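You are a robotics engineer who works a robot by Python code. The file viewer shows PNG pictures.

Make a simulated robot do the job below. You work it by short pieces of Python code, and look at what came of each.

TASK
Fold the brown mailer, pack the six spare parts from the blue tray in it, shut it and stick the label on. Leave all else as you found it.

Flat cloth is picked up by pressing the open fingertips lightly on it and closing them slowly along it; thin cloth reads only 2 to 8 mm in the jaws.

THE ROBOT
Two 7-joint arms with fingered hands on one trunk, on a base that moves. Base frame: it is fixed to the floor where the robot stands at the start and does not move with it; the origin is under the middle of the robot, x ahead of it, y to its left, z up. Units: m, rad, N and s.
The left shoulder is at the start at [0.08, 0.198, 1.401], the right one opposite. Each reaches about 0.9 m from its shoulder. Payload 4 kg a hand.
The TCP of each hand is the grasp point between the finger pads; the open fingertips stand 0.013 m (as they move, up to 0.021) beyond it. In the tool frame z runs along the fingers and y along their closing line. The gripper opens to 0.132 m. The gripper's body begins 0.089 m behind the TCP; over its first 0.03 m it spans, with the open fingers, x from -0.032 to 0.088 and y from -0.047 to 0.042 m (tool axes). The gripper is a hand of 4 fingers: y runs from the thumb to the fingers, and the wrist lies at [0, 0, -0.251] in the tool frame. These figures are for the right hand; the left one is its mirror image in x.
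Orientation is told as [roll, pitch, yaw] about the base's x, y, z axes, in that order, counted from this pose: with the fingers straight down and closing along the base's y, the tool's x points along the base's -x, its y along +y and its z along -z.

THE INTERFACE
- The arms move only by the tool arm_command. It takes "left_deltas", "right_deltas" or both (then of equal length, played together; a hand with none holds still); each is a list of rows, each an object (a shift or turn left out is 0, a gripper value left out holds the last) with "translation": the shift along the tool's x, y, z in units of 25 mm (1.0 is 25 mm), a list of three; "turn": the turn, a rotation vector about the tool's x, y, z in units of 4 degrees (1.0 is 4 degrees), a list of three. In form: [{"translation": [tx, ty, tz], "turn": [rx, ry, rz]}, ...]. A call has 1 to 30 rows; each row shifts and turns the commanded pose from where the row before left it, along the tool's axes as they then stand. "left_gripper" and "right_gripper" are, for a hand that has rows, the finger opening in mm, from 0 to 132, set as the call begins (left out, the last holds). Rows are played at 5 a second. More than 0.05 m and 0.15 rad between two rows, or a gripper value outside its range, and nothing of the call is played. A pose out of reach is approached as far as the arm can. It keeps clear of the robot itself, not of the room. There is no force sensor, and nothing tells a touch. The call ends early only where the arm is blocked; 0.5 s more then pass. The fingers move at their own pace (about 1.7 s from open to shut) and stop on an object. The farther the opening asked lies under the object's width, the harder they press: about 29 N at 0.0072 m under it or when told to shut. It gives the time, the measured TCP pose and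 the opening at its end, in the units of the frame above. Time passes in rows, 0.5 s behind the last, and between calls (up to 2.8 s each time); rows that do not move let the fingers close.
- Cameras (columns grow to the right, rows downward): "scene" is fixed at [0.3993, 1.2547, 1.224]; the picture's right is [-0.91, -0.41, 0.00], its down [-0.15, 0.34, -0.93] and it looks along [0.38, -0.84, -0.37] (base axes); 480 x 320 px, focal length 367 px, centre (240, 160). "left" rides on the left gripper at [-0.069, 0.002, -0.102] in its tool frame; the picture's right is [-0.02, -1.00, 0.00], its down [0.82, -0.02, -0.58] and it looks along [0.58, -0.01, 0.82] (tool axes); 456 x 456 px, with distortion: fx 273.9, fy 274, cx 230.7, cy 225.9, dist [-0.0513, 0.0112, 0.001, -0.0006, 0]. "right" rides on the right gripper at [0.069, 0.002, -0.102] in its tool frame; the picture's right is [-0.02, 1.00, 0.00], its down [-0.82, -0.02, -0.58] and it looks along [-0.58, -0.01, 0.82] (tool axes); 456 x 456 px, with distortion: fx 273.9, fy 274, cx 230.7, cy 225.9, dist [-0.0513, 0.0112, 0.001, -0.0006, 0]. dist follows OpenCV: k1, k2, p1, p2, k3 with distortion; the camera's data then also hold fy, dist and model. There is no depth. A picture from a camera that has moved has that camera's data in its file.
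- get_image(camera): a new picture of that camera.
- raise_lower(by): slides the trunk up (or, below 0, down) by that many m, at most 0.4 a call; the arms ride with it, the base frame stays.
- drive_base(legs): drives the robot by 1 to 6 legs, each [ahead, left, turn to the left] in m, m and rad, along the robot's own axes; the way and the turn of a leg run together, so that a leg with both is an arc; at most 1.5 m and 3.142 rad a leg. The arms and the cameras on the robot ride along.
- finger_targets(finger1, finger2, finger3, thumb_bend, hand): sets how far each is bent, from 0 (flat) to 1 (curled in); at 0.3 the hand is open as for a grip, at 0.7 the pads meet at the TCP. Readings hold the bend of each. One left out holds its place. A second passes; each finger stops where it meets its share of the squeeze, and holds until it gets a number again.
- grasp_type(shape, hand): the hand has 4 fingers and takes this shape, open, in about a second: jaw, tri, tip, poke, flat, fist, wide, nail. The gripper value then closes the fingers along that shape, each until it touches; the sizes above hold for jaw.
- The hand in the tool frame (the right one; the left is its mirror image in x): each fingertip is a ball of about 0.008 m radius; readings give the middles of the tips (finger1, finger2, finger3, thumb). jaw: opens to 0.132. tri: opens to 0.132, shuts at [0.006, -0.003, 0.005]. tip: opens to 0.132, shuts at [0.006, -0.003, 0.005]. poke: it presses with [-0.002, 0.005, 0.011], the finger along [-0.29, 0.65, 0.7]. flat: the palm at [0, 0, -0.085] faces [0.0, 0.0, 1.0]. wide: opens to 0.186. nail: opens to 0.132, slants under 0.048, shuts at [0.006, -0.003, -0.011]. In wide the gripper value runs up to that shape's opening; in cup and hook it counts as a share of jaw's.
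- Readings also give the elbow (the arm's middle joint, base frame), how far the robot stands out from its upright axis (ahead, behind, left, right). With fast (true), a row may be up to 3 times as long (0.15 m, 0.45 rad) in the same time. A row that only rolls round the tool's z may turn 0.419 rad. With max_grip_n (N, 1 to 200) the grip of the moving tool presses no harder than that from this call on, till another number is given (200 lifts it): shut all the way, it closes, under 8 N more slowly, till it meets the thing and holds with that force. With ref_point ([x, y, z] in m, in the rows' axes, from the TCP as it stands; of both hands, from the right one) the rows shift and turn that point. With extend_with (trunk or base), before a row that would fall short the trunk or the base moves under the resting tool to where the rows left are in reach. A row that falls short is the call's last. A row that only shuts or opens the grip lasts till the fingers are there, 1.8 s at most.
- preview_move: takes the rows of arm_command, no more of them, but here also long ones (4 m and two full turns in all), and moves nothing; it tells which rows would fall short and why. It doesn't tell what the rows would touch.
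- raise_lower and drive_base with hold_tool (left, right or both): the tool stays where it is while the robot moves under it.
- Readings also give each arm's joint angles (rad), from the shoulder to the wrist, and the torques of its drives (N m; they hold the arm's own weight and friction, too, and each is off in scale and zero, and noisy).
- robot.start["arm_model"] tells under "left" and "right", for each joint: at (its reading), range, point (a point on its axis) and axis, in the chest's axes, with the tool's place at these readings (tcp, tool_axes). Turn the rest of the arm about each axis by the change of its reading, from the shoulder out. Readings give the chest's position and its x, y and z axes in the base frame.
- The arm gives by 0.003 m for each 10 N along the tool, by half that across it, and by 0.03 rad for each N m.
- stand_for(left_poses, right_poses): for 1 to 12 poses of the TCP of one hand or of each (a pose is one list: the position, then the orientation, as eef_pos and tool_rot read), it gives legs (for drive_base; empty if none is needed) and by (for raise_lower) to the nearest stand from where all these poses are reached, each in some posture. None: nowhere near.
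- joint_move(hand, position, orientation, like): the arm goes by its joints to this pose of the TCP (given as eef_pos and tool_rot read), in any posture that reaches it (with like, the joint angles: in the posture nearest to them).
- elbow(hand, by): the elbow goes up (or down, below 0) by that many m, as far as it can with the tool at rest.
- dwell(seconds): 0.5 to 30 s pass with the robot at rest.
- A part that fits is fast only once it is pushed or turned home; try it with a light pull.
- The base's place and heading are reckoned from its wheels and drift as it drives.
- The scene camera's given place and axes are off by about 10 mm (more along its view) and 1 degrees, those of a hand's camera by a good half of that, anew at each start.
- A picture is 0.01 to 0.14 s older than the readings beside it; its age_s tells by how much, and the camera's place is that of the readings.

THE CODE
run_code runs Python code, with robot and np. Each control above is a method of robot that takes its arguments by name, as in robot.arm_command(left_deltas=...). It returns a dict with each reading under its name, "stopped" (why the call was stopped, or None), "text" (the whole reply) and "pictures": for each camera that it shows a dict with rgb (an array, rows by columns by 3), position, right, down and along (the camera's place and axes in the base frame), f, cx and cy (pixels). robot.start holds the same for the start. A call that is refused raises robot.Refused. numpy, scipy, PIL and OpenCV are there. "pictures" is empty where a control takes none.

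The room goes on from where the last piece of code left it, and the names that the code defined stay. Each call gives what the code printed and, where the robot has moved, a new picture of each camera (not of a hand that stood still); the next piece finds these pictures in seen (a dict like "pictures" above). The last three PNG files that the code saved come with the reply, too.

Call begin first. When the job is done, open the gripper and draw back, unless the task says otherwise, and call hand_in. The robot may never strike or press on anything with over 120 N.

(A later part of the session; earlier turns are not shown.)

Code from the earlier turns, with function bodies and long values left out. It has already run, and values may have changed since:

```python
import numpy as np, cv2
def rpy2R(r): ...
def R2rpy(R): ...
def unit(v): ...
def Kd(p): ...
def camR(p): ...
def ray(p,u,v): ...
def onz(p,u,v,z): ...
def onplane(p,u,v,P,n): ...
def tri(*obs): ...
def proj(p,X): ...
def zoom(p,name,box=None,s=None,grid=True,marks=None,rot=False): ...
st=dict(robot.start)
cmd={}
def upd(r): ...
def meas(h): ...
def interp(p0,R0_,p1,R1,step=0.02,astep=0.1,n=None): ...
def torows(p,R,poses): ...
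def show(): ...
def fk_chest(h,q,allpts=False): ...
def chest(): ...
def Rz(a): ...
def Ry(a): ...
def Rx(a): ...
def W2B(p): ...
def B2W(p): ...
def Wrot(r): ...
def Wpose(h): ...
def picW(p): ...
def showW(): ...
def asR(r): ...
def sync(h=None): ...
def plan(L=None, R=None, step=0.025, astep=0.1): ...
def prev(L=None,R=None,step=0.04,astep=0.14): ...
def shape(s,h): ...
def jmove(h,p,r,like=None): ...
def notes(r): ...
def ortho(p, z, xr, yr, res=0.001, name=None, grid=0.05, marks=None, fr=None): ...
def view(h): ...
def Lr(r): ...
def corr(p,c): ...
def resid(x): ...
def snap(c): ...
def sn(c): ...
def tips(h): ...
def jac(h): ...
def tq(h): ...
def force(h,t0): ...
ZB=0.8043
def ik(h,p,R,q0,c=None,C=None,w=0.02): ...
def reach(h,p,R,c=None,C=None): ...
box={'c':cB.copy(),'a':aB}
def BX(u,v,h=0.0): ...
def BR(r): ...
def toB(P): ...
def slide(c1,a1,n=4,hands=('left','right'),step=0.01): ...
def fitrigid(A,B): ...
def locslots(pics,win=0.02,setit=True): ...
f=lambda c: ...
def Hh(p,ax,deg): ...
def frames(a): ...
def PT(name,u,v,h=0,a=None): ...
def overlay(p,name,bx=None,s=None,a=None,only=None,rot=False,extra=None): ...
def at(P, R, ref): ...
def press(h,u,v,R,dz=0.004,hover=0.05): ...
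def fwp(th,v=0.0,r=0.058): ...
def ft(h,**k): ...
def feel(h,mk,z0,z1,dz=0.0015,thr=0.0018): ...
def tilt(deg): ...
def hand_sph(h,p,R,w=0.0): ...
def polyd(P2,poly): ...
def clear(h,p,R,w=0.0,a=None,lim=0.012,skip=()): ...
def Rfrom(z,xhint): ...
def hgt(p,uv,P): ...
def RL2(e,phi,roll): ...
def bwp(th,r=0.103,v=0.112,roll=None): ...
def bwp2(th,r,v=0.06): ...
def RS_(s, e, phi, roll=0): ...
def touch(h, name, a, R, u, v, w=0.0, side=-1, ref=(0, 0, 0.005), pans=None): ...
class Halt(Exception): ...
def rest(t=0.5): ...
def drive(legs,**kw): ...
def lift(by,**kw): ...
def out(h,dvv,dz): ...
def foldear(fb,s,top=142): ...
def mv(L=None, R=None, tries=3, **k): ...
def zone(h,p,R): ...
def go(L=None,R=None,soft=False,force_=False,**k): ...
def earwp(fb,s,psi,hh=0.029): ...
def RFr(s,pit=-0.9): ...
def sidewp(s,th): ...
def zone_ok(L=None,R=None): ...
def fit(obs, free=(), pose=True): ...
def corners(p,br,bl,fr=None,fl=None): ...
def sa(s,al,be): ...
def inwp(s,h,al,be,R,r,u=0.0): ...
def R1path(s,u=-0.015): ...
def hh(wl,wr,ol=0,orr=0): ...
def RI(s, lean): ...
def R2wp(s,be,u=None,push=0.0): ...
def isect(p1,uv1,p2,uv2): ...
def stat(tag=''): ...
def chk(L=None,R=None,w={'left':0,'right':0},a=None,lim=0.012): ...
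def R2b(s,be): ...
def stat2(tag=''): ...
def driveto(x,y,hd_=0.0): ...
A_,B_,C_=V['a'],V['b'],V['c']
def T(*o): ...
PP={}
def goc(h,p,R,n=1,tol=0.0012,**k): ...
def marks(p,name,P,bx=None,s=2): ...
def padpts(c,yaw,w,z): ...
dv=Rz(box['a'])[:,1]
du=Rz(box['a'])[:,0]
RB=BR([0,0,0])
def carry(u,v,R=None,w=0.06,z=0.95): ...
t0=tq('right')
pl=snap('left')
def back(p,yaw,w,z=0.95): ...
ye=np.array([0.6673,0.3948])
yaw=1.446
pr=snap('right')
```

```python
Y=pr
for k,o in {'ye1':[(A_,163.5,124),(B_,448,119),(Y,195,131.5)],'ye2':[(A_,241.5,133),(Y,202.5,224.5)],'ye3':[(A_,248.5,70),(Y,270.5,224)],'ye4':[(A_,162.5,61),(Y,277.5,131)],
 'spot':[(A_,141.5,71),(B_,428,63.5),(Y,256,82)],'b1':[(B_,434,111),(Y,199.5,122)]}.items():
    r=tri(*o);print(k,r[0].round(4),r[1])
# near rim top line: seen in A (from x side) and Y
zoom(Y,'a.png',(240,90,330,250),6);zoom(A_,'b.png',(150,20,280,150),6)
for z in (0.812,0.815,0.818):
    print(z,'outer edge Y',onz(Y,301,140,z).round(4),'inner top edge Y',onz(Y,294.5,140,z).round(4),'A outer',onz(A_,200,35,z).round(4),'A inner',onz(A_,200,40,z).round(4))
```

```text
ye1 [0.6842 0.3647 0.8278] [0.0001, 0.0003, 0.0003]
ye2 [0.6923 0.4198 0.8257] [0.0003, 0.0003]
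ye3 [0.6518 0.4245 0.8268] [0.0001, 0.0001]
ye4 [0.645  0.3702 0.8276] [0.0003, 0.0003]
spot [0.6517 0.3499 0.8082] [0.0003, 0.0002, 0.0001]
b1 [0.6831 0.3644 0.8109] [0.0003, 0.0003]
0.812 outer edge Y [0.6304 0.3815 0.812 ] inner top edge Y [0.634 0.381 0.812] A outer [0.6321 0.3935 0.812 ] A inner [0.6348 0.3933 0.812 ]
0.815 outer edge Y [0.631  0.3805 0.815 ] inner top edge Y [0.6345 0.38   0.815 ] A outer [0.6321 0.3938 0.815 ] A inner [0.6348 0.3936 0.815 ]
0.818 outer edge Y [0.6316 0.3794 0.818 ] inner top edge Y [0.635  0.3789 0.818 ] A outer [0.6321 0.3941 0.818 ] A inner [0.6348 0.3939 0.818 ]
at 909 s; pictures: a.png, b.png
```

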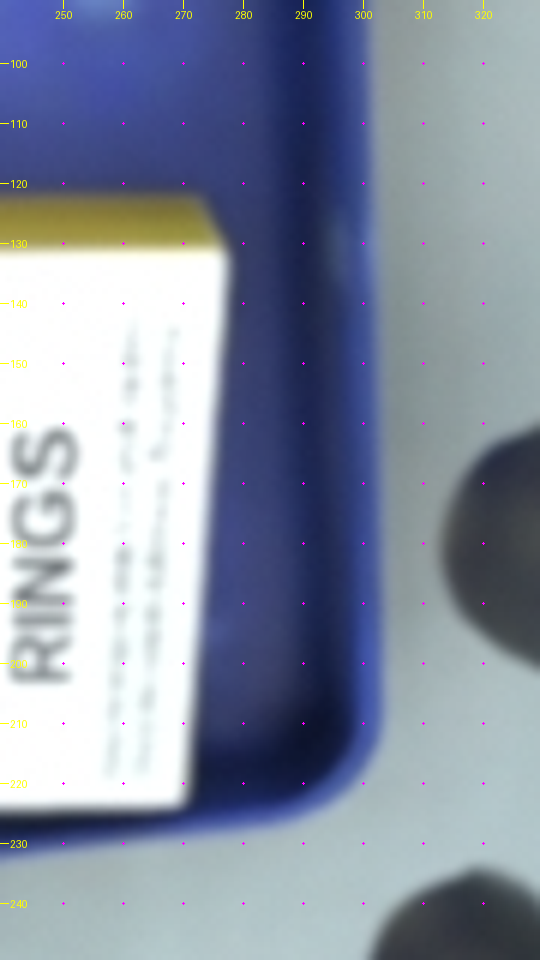

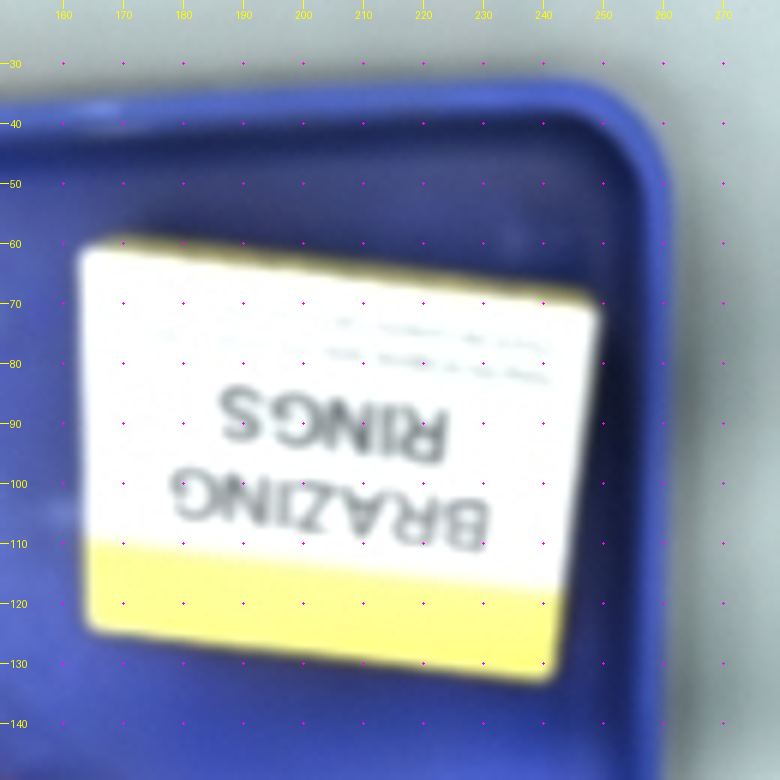

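```python
for z in (0.812,0.815,0.818,0.821):
    print(z,'Y outer',onz(Y,250,230.7,z).round(4),onz(Y,180,239,z).round(4),'A outer',onz(A_,261.3,100,z).round(4),onz(A_,260.5,140,z).round(4))
zoom(Y,'a.png',(140,200,310,260),6)
```

```text
0.812 Y outer [0.6648 0.4384 0.812 ] [0.7132 0.4385 0.812 ] A outer [0.673  0.4346 0.812 ] [0.7024 0.435  0.812 ]
0.815 Y outer [0.6647 0.4362 0.815 ] [0.7121 0.4363 0.815 ] A outer [0.6724 0.4343 0.815 ] [0.7014 0.4347 0.815 ]
0.818 Y outer [0.6646 0.434  0.818 ] [0.711  0.4341 0.818 ] A outer [0.6719 0.4341 0.818 ] [0.7005 0.4344 0.818 ]
0.821 Y outer [0.6645 0.4318 0.821 ] [0.71   0.4319 0.821 ] A outer [0.6713 0.4338 0.821 ] [0.6995 0.4342 0.821 ]
at 909 s; pictures: a.png
```

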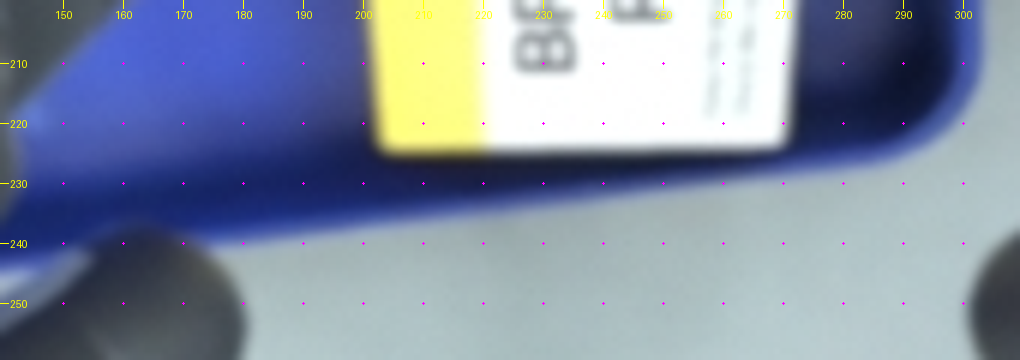

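```python
ye=np.array([0.6683,0.3948]);ax=np.array([np.cos(-0.125),np.sin(-0.125)])
goc('right',(*(ye+0.005*ax),0.838),[0,0,yaw],step=0.008);t0=tq('right')
off=cmd['right'][0]-Wpose('right')[0]
for a_,z_ in ((0.005,0.8325),(0.009,0.8315),(0.013,0.8295),(0.02,0.826),(0.034,0.8245)):
    go(R=(np.r_[ye+a_*ax,z_]+off*[1,1,0],None),quiet=True,step=0.003);print(a_,Wpose('right')[0].round(4),force('right',t0).round(1))
go(R=(np.r_[ye+0.026*ax,0.8245]+off*[1,1,0],None),quiet=True,step=0.003)
pr=snap('right');zoom(pr,'a.png',None,2)
```

```text
right at [0.6735 0.3942 0.8383] off mm [ 0.2 -0.   0.3] w 0.0554
0.005 [0.6721 0.3957 0.8325] [ 2.4 -0.3 -2.7]
0.009 [0.6775 0.394  0.831 ] [ 1.8 -0.4 -1.3]
0.013 [0.6822 0.3943 0.8298] [ 2.7 -0.8 -2.3]
0.02 [0.6884 0.3934 0.8258] [ 4.4 -1.5 -3.7]
0.034 [0.7029 0.391  0.8256] [ 5.3 -1.3 -4.6]
at 916 s; pictures: scene, right, a.png
```

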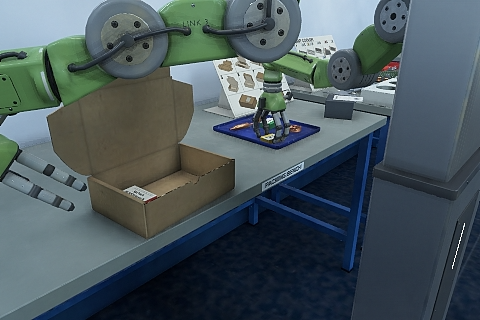

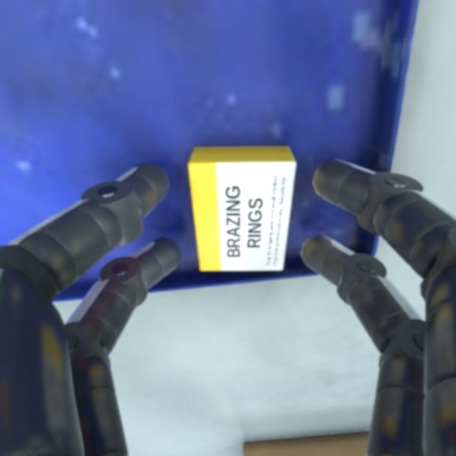

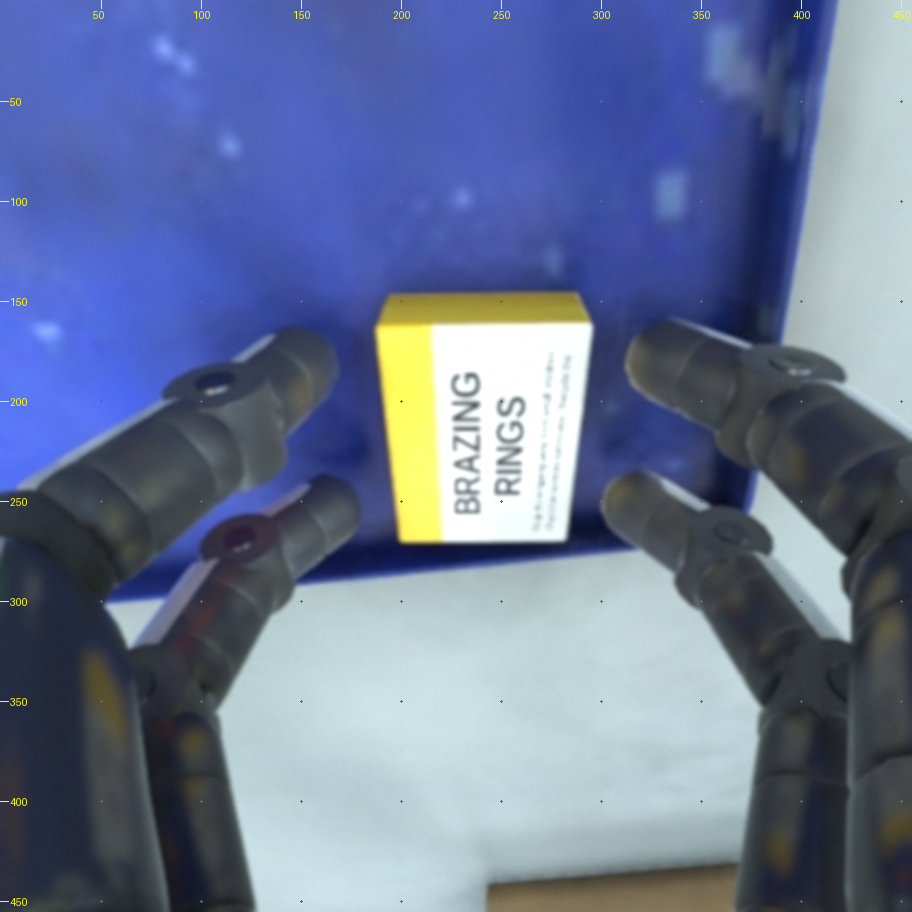

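```python
print('spot',onz(pr,335,96,0.8082).round(4))
go(R=(cmd['right'][0]-[0,0,0.0022],None),quiet=True,step=0.003);zg=Wpose('right')[0][2];print(Wpose('right')[0].round(4))
go(R=(None,None),rg=0,max_grip_n=20,quiet=True);rest(0.5);print('w',st['right_grip_width'])
go(R=(cmd['right'][0]+[0,0,0.03],None),step=0.008)
p0=snap('right')
RB2=BR([0,0,np.pi/2])
carry(0.02,-0.088,R=RB2,w=0.08)
pr=snap('right');overlay(pr,'a.png',None,2,only=['base','Ri','Rt','F','B']);zoom(p0,'b.png',None,1)
```

```text
spot [0.654  0.349  0.8082]
[0.6948 0.3932 0.8237]
w 0.0355
right [0.6934 0.3919 0.8543] [-0.002  0.006  1.444] err mm [-0.4  0.4  2. ] rad [-0.006 -0.001 -0.002] w 0.0355
n 35 {'hh': (292, 'tip', 'fing0', 34)}
every row is in reach
right [0.6625 0.7815 0.9496] [0.006 0.009 1.664] err mm [ 3.1  2.9 -0.4] rad [-0.01   0.005 -0.002] w 0.0355
at 924 s; pictures: scene, right, a.png, b.png
```

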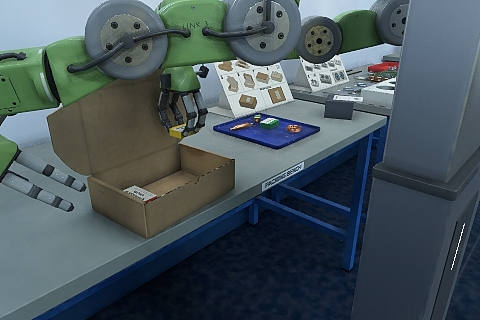

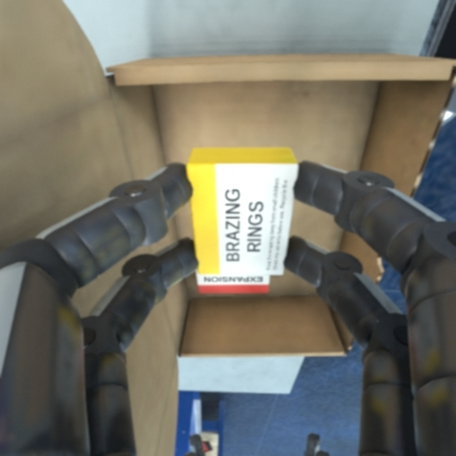

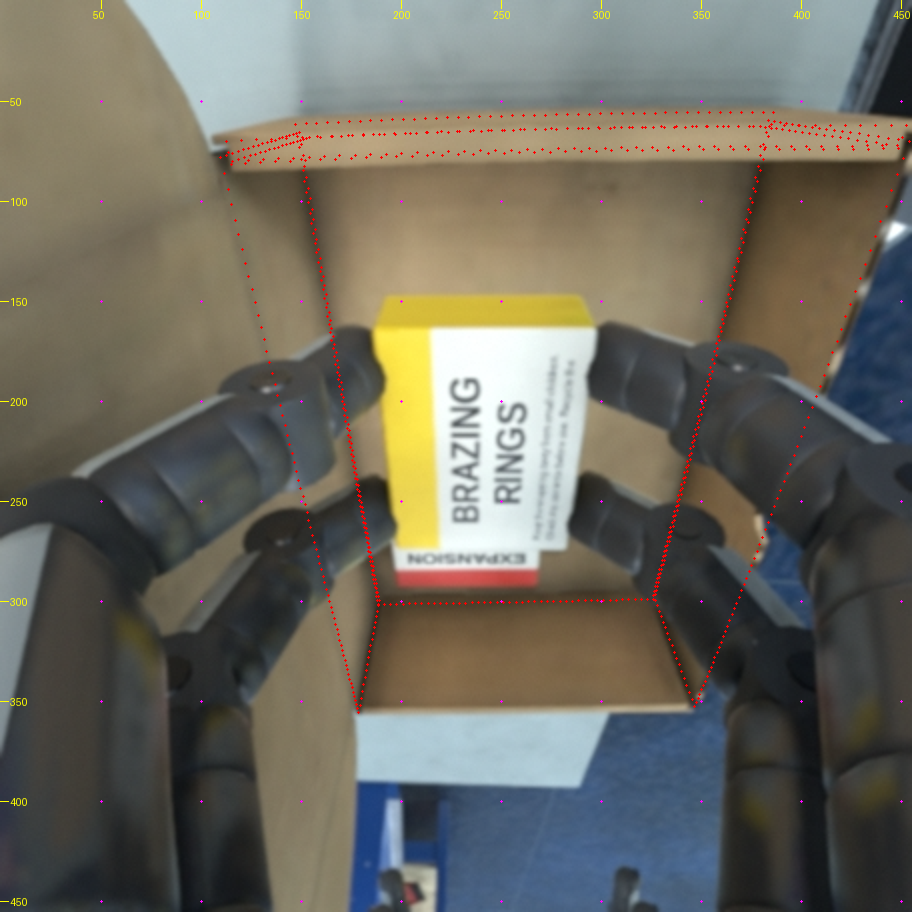

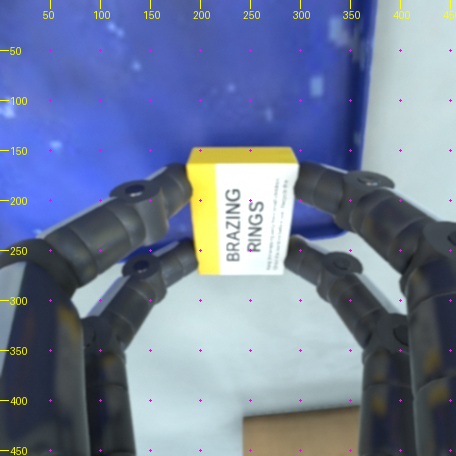

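```python
def setdown(u,v,R,h0,hmin,wopen):
    goc('right',BX(u,v,0.10),R,n=1);goc('right',BX(u,v,h0),R,step=0.012,n=1);t0=tq('right');hc=toB(cmd['right'][0])[2];hm=toB(Wpose('right')[0])[2]
    e0=hm-hc
    while hc>hmin-e0:
        hc-=0.002;go(R=(cmd['right'][0]*[1,1,0]+[0,0,ZB+hc],None),quiet=True,step=0.004);f=force('right',t0);m=toB(Wpose('right')[0]);print(round(hc,4),m.round(4),f.round(1))
        if f[2]<-3.5 and m[2]-hc>e0+0.0015: break
    go(R=(None,None),rg=wopen,quiet=True);rest(0.5);print('w',st['right_grip_width'])
    go(R=(cmd['right'][0]+[0,0,0.045],None),step=0.01,quiet=True);go(R=(cmd['right'][0]*[1,1,0]+[0,0,ZB+0.145],None),quiet=True)
setdown(0.022,-0.085,RB2,0.024,0.012,48)
pr=snap('right');overlay(pr,'a.png',None,2,only=['base','Ri','Rt','F','B'])
```

```text
right at [0.6617 0.7825 0.9059] off mm [0.5 0.7 1.6] w 0.0355
right at [0.6613 0.7825 0.8279] off mm [ 0.2  0.7 -0.4] w 0.0355
0.022 [ 0.0224 -0.0842  0.0214] [ 1.2  0.4 -1.1]
0.02 [ 0.024  -0.0835  0.0202] [ 1.4 -0.1 -2. ]
0.018 [ 0.0227 -0.0843  0.0176] [ 1.9  0.3 -2.7]
0.016 [ 0.0238 -0.0844  0.0169] [ 3.6  2.1 -6.1]
0.014 [ 0.024  -0.0842  0.0167] [  4.9   3.2 -10.1]
w 0.0484
at 934 s; pictures: scene, right, a.png
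```

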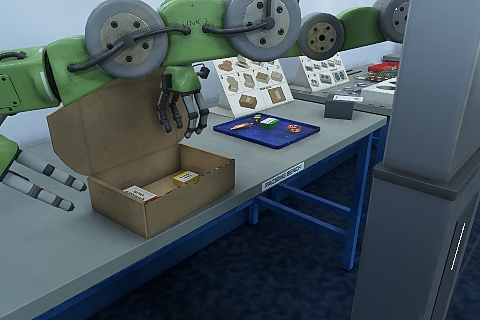

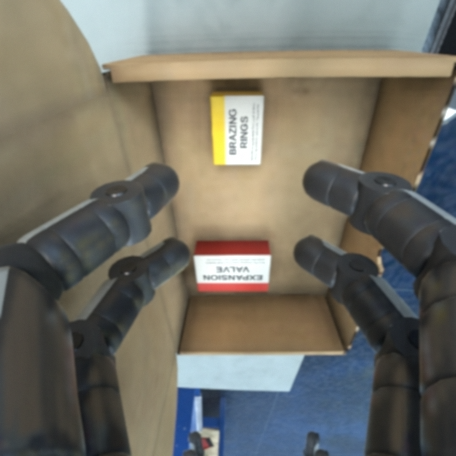

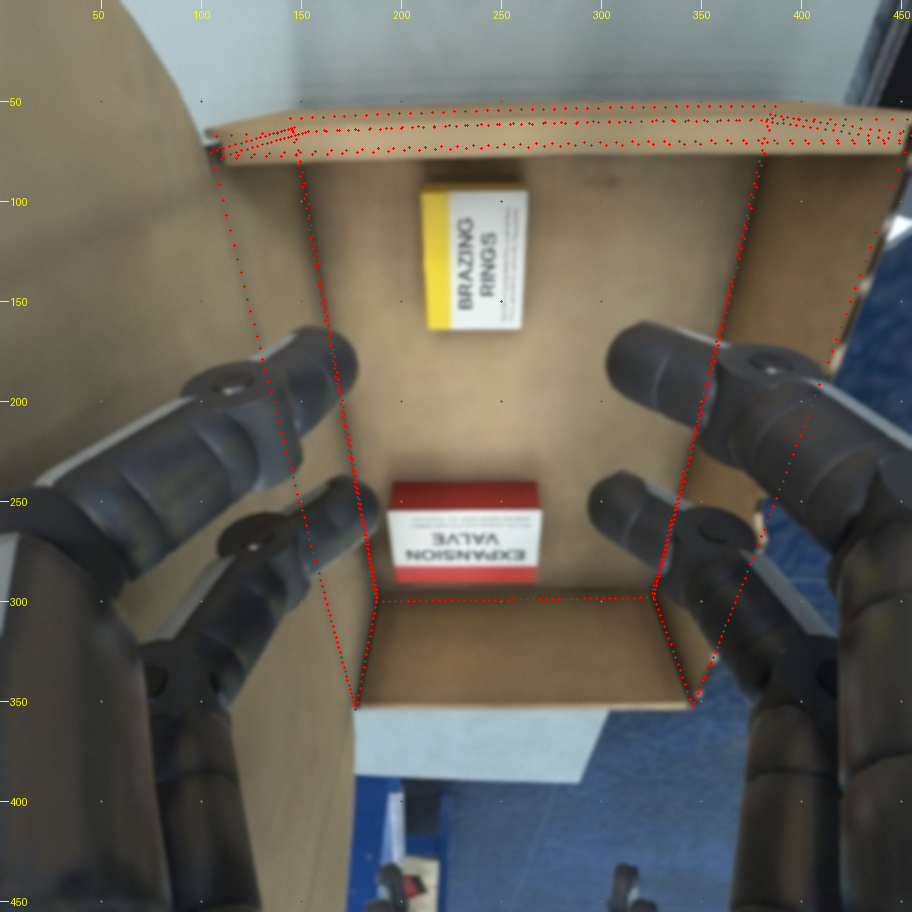

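```python
gr=np.array([0.8027,0.258]);yaw=-1.408
back(gr,yaw,54)
goc('right',(*gr,0.865),[0,0,yaw]);rest()
pr=snap('right');marks(pr,'a.png',padpts(gr,yaw,0.054,0.82)+[np.r_[PP[k][0][:2],0.828] for k in('gr1','gr2','gr3','gr4')])
```

```text
n 54 {'hh': (293, 'tip', 'fing1', 0)}
every row is in reach
right [0.8047 0.2582 0.8897] [-0.004  0.002 -1.404] err mm [ 2.   0.2 -0.3] rad [0.001 0.004 0.004] w 0.0537
right at [0.8018 0.2589 0.8657] off mm [-0.9  0.9  0.7] w 0.0537
at 943 s; pictures: scene, right, a.png
```

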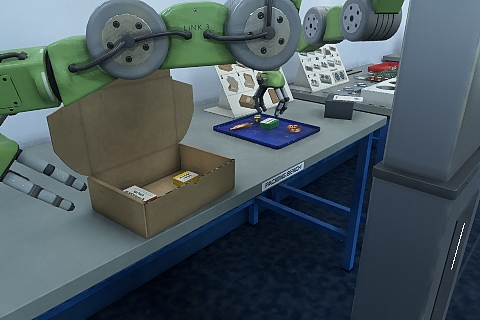

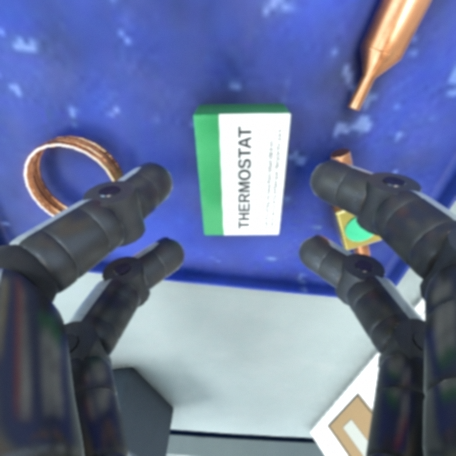

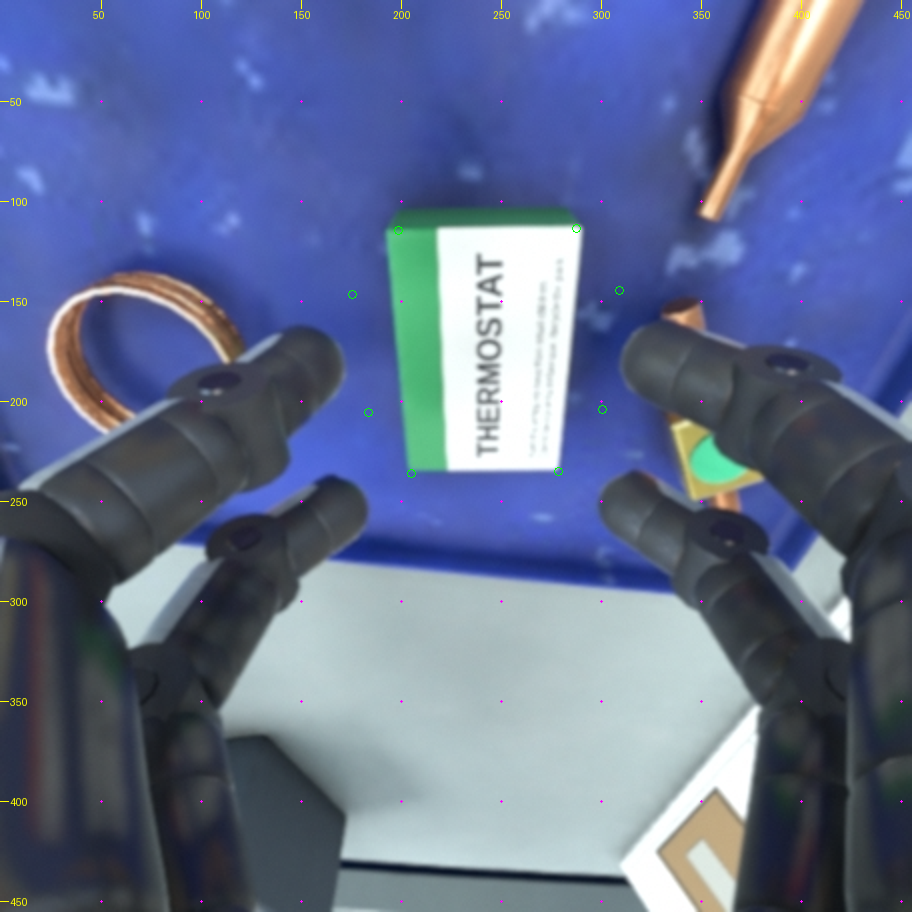

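```python
G_=pr
go(R=(None,None),rg=58,quiet=True)
gr=gr+[-0.0005,0]
goc('right',(*gr,0.842),[0,0,yaw],step=0.01);goc('right',(*gr,0.8228),[0,0,yaw],step=0.008)
go(R=(None,None),rg=0,max_grip_n=20,quiet=True);rest(0.5);print('w',st['right_grip_width'])
go(R=(cmd['right'][0]+[0,0,0.03],None),step=0.008)
p0=snap('right');zoom(p0,'b.png',None,1)
assert st['right_grip_width']>0.035
carry(-0.04,-0.062,w=0.08)
pr=snap('right');overlay(pr,'a.png',None,2,only=['base','Ri','Rt','F','B'])
```

```text
right at [0.8023 0.2573 0.8414] off mm [ 0.1 -0.7 -0.6] w 0.0573
right at [0.8027 0.2581 0.8232] off mm [0.5 0.1 0.4] w 0.0573
w 0.0395
right [0.801  0.2578 0.8541] [-0.002  0.    -1.405] err mm [-1.2 -0.2  1.3] rad [-0.     0.002  0.003] w 0.0395
n 49 {'hh': (232, 'tip', 'fing1', 48)}
every row is in reach
right [0.5975 0.7986 0.9506] [-0.004  0.003  0.095] err mm [ 0.3 -0.2  0.6] rad [-0.004  0.003 -0.001] w 0.0395
at 955 s; pictures: scene, right, b.png, a.png
```

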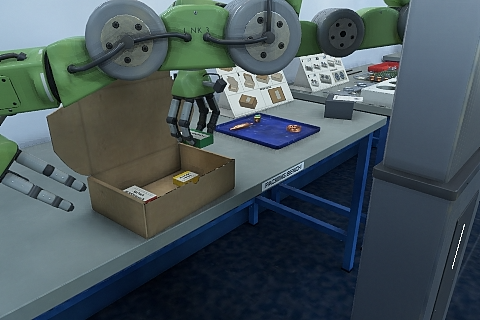

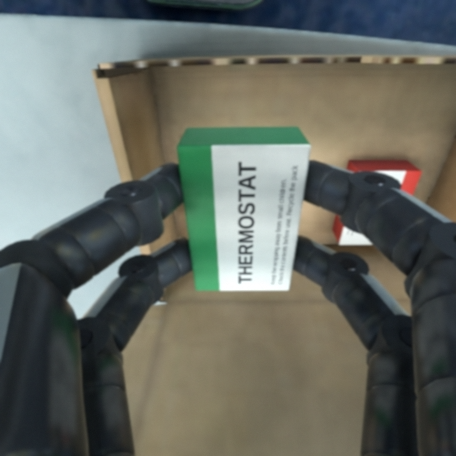

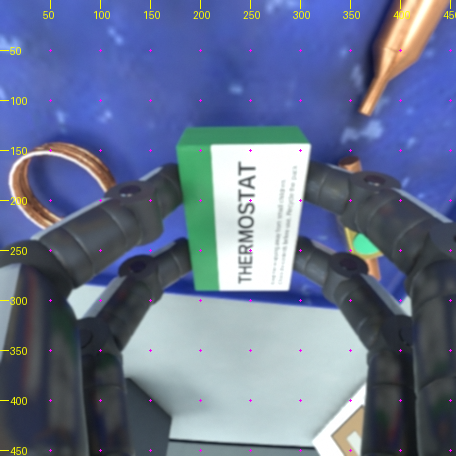

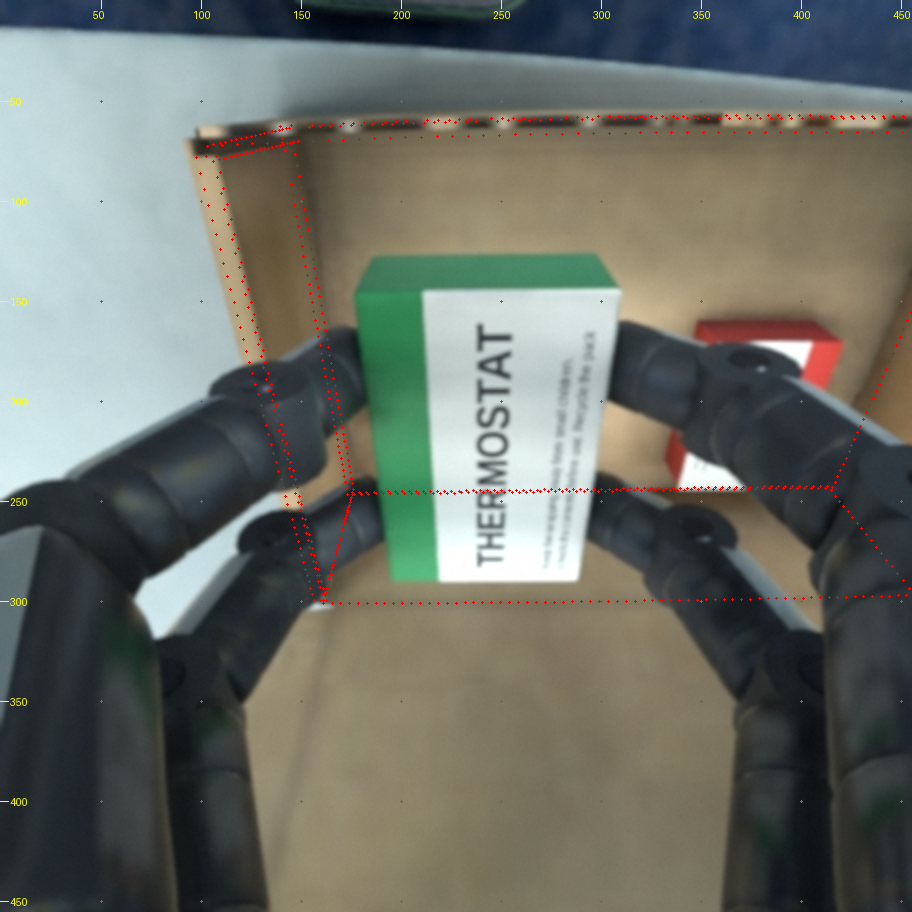

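```python
zt=Wpose('right')[0][2]+0.005
cs=[toB(onz(pr,*uv,zt))-toB(Wpose('right')[0]) for uv in [(178,145),(310,144),(195,290),(289,290)]];print(np.round(cs,4))
o=np.mean(cs,0)
setdown(-0.040-o[0],-0.063,RB,0.023,0.012,51)
pr=snap('right');overlay(pr,'a.png',None,2,only=['base','Ri','Rt','F','B'])
```

```text
[[-0.036  -0.0227  0.005 ]
 [-0.0354  0.0218  0.005 ]
 [ 0.0356 -0.0241  0.005 ]
 [ 0.0362  0.0216  0.005 ]]
right at [0.5981 0.7986 0.9031] off mm [ 0.9  0.8 -1.2] w 0.0395
right at [0.5985 0.7973 0.8278] off mm [ 1.3 -0.4  0.5] w 0.0397
0.0202 [-0.0416 -0.0629  0.0192] [ 1.1  1.2 -1.9]
0.0182 [-0.0402 -0.0652  0.0182] [ 2.2  2.3 -3.6]
0.0162 [-0.041  -0.0639  0.0165] [-0.   0.5 -1.3]
0.0142 [-0.0409 -0.0636  0.0162] [ 2.7  2.5 -6.8]
0.0122 [-0.0393 -0.0634  0.0161] [  4.2   1.8 -10.1]
w 0.0516
at 968 s; pictures: scene, right, a.png
```

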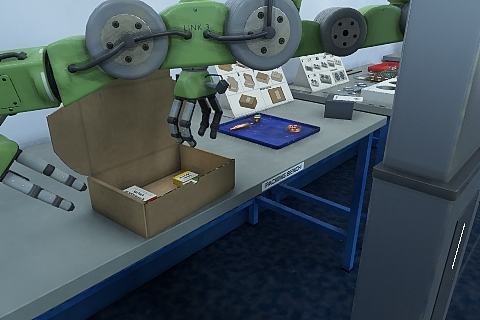

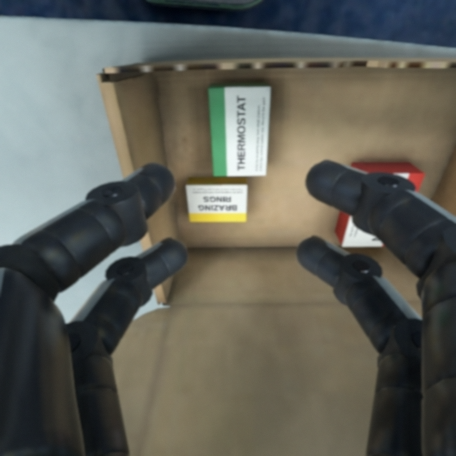

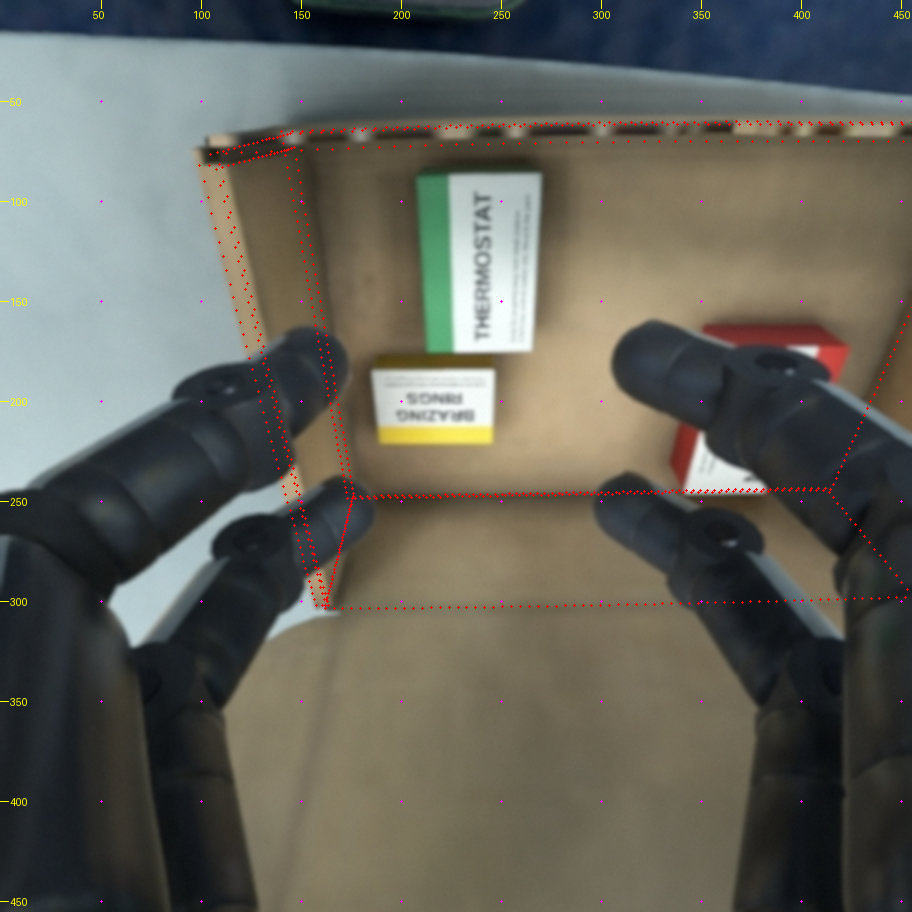

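```python
sgc=np.array([0.8768,0.2392]);sax=np.array([0.515,-0.857]);yaw=-1.03;sg=sgc-0.018*sax
back(sg,yaw,44)
print(prev(R=((*sg,0.82),None)))
goc('right',(*sg,0.862),[0,0,yaw]);rest()
pr=snap('right');marks(pr,'a.png',padpts(sg,yaw,0.044,0.816)+[PP[k][0] for k in('sg0','sg1','sg2')]);showW()
```

```text
n 45 {'hh': (252, 'tip', 'fing1', 0)}
every row is in reach
right [0.8693 0.2561 0.8911] [-0.002  0.003 -1.029] err mm [1.7 1.5 1.1] rad [0.002 0.003 0.001] w 0.0433
right hand would fall short: row 2 (row 2: the arm is stretched; short by 0.018 m and 0.0 rad; the last pose is in reach with the trunk moved by -0.05 m; with extend_with the robot looks for a place from which the rows are in reach)
False
right at [0.8668 0.2557 0.8625] off mm [-0.8  1.1  0.5] w 0.0433
left [0.6143 1.118  0.9391] [ 0.    -0.782 -1.472] w 0.1316 q [0.988, 0.175, 1.171, 0.127, 1.847, -2.883, 0.538]
right [0.8666 0.2559 0.8623] [-0.002  0.003 -1.029] w 0.0433 q [0.393, 0.881, 0.26, 0.237, 0.497, -1.653, -0.436]
base [0.238 0.675] 0.006 chest z 1.3531 t 975.0
at 975 s; pictures: scene, right, a.png
```

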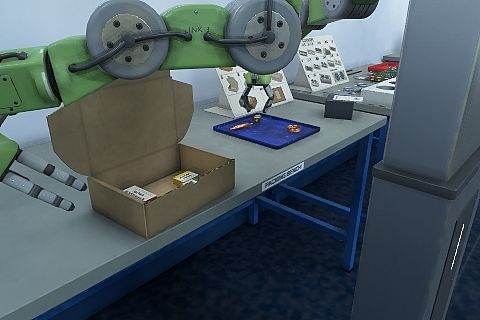

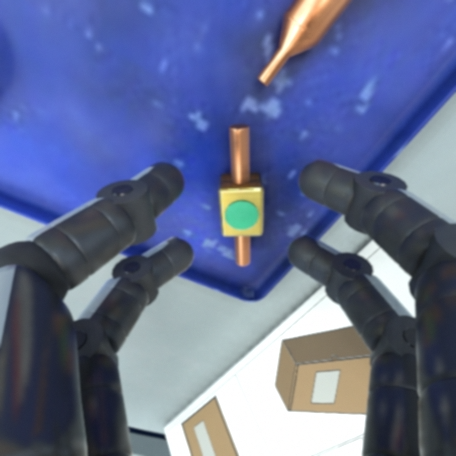

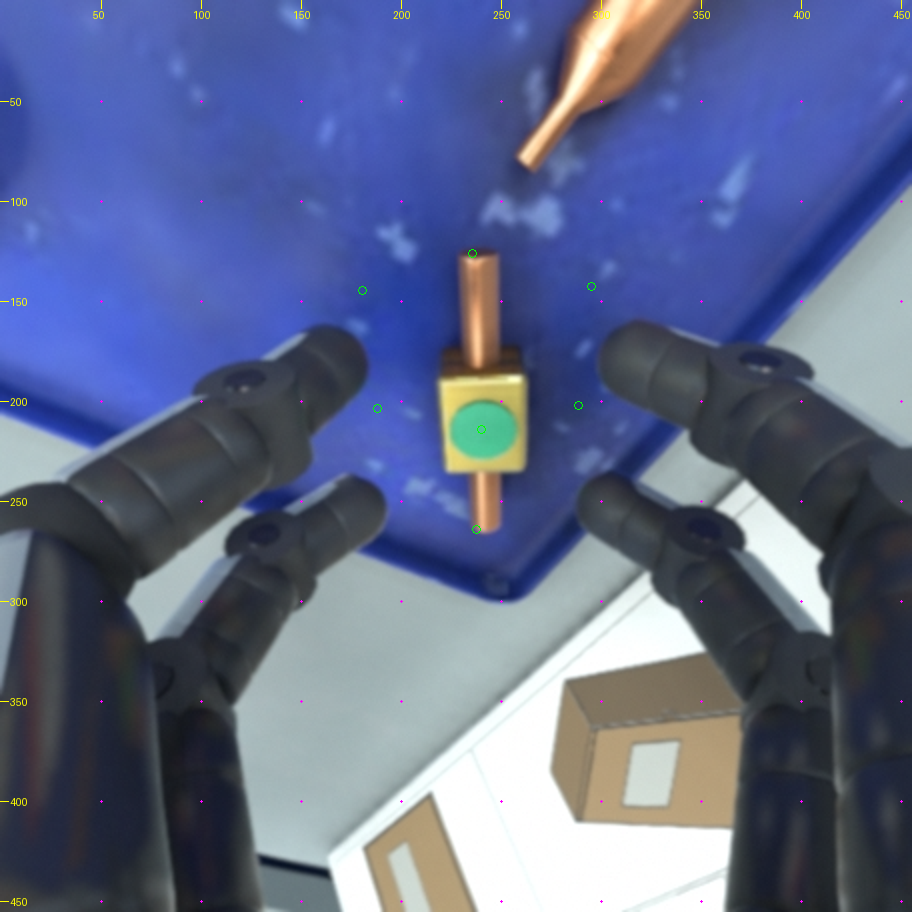

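```python
go(R=((*sg,0.91),None),quiet=True);lift(-0.05);showW()
sg=sg+0.0012*np.array([0.857,0.515])+0.001*sax
if prev(R=((*sg,0.82),[0,0,yaw])):
    goc('right',(*sg,0.845),[0,0,yaw],step=0.01);goc('right',(*sg,0.8228),[0,0,yaw],step=0.008)
    go(R=(None,None),rg=0,max_grip_n=16,quiet=True);rest(0.7);print('w',st['right_grip_width'],np.round(st['right_fingertips'],3).tolist())
    p0=snap('right');zoom(p0,'b.png',(130,100,350,320),3)
    go(R=(cmd['right'][0]+[0,0,0.03],None),step=0.008);rest(1.0)
    pr=snap('right');zoom(pr,'a.png',(130,100,350,320),3)
```

```text
left [0.6153 1.118  0.8911] [ 0.    -0.782 -1.472] w 0.1316 q [0.988, 0.178, 1.157, 0.134, 1.827, -2.864, 0.517]
right [0.8685 0.2552 0.8621] [-0.002  0.003 -1.029] w 0.0433 q [0.393, 0.771, 0.466, 0.288, 0.586, -1.847, -0.347]
base [0.238 0.675] 0.006 chest z 1.3059 t 977.8
every row is in reach
right at [0.8677 0.2537 0.8467] off mm [-1.3 -0.6  1.7] w 0.0433
right at [0.8689 0.2546 0.8224] off mm [-0.1  0.2 -0.4] w 0.0433
w 0.0094 [[0.018, 0.006, 0.003], [-0.018, 0.017, 0.003], [-0.018, -0.017, 0.005], [0.019, -0.004, 0.003]]
right [0.8671 0.2551 0.8534] [-0.003 -0.004 -1.029] err mm [-2.   0.7  0.6] rad [-0.005  0.001  0.001] w 0.0093
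at 985 s; pictures: scene, right, left, b.png, a.png
```

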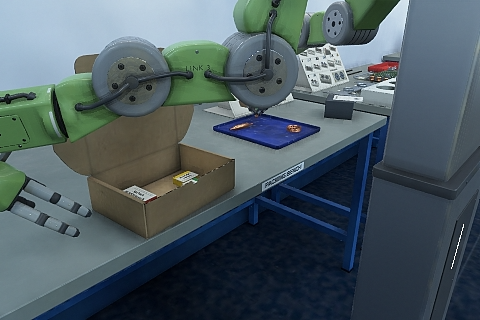

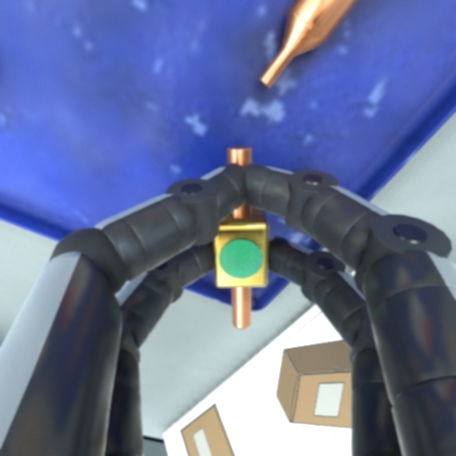

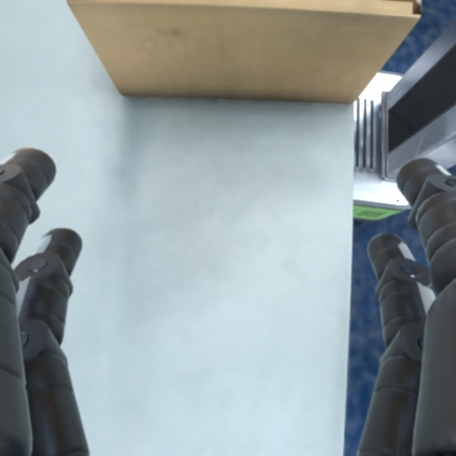

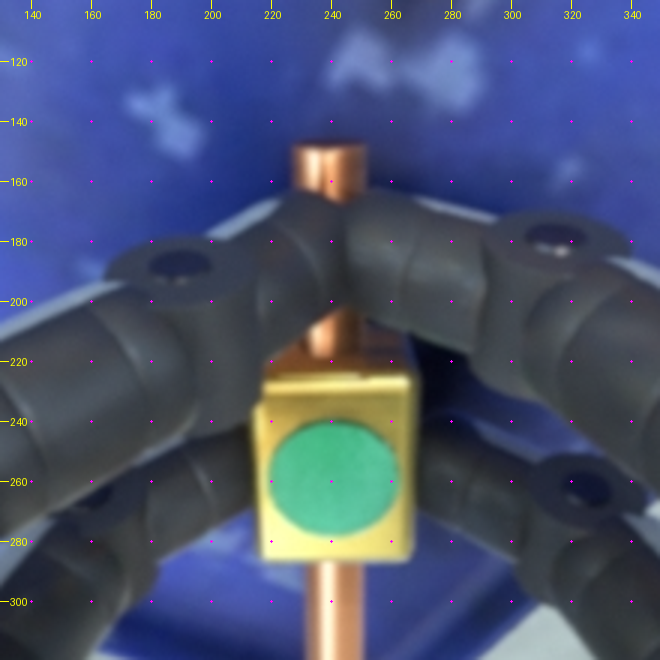

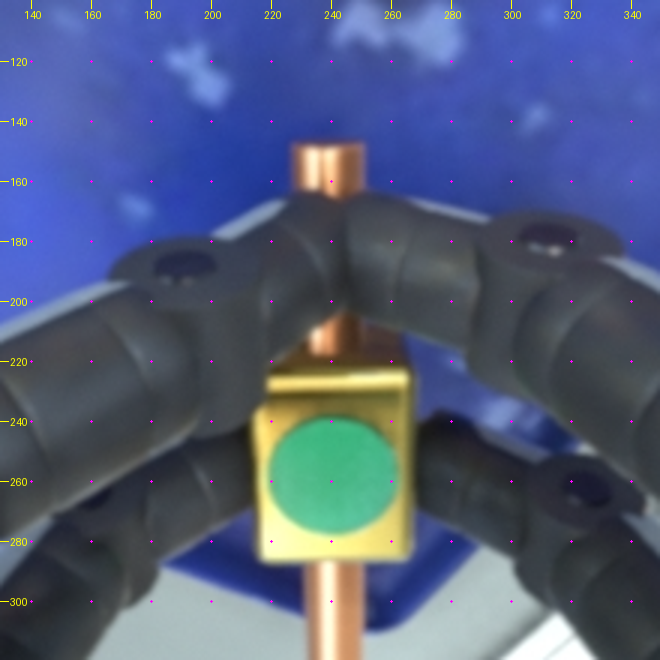

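```python
go(R=(cmd['right'][0]+[-0.03,0.02,0.03],None),step=0.015,quiet=True);lift(0.05)
carry(0.017,-0.026,w=0.06)
pr=snap('right');overlay(pr,'a.png',None,2,only=['base','F','B'])
```

```text
n 45 {'hh': (209, 'tip', 'fing1', 44)}
every row is in reach
right [0.6539 0.8361 0.9494] [0.001 0.001 0.09 ] err mm [ 3.4 -3.9 -0.6] rad [ 0.001  0.001 -0.006] w 0.0087
at 995 s; pictures: scene, right, left, a.png
```

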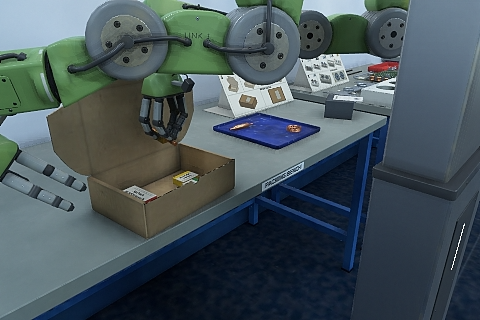

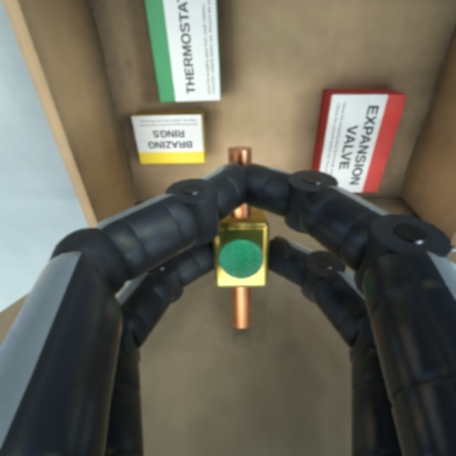

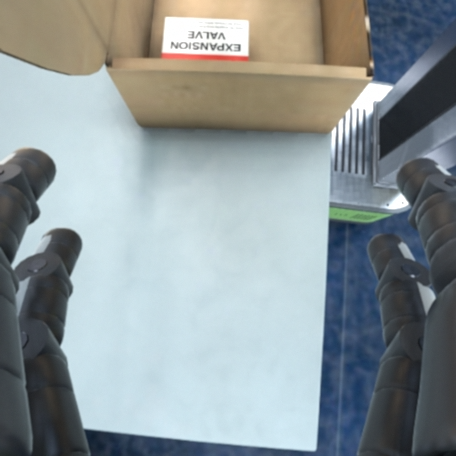

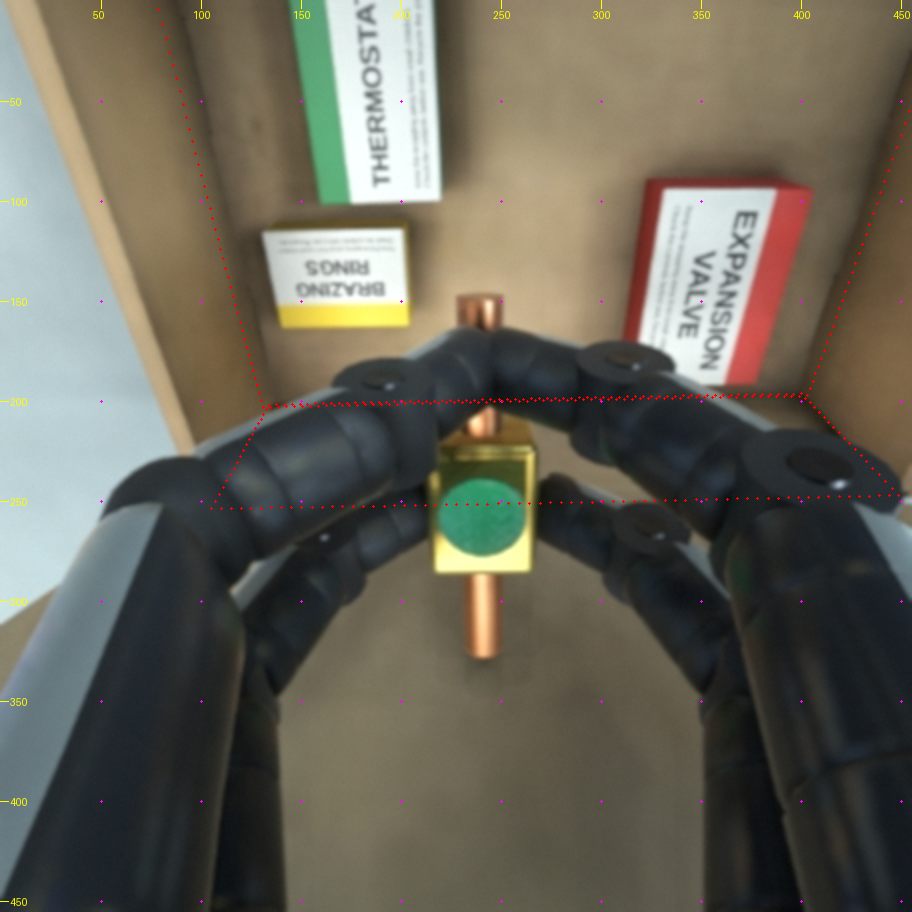

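```python
for nm,uv,h_ in [('green BL',(220,100),0.0215),('yellow FL',(202,114),0.019),('red FR',(331,94),0.029),('red BR',(318,170),0.029)]: print(nm,toB(onz(pr,*uv,ZB+h_)).round(4))
setdown(0.023,-0.022,RB,0.024,0.0135,30)
go(R=(BX(-0.02,-0.01,0.145),None),quiet=True)
pr=snap('right');overlay(pr,'a.png',None,2,only=['base'])
```

```text
green BL [-0.0073 -0.0417  0.0215]
yellow FL [ 0.0029 -0.0563  0.019 ]
red FR [-0.011   0.0382  0.029 ]
red BR [0.0476 0.0373 0.029 ]
right at [0.6565 0.8446 0.9049] off mm [0.4 0.  0.6] w 0.0087
right at [0.656  0.8446 0.8279] off mm [-0.1  0.  -0.4] w 0.0087
0.0213 [ 0.0244 -0.0214  0.0229] [ 2.8  1.9 -2.6]
0.0193 [ 0.0245 -0.0206  0.0221] [ 2.5  0.4 -4.6]
w 0.0328
at 1007 s; pictures: scene, right, a.png
```

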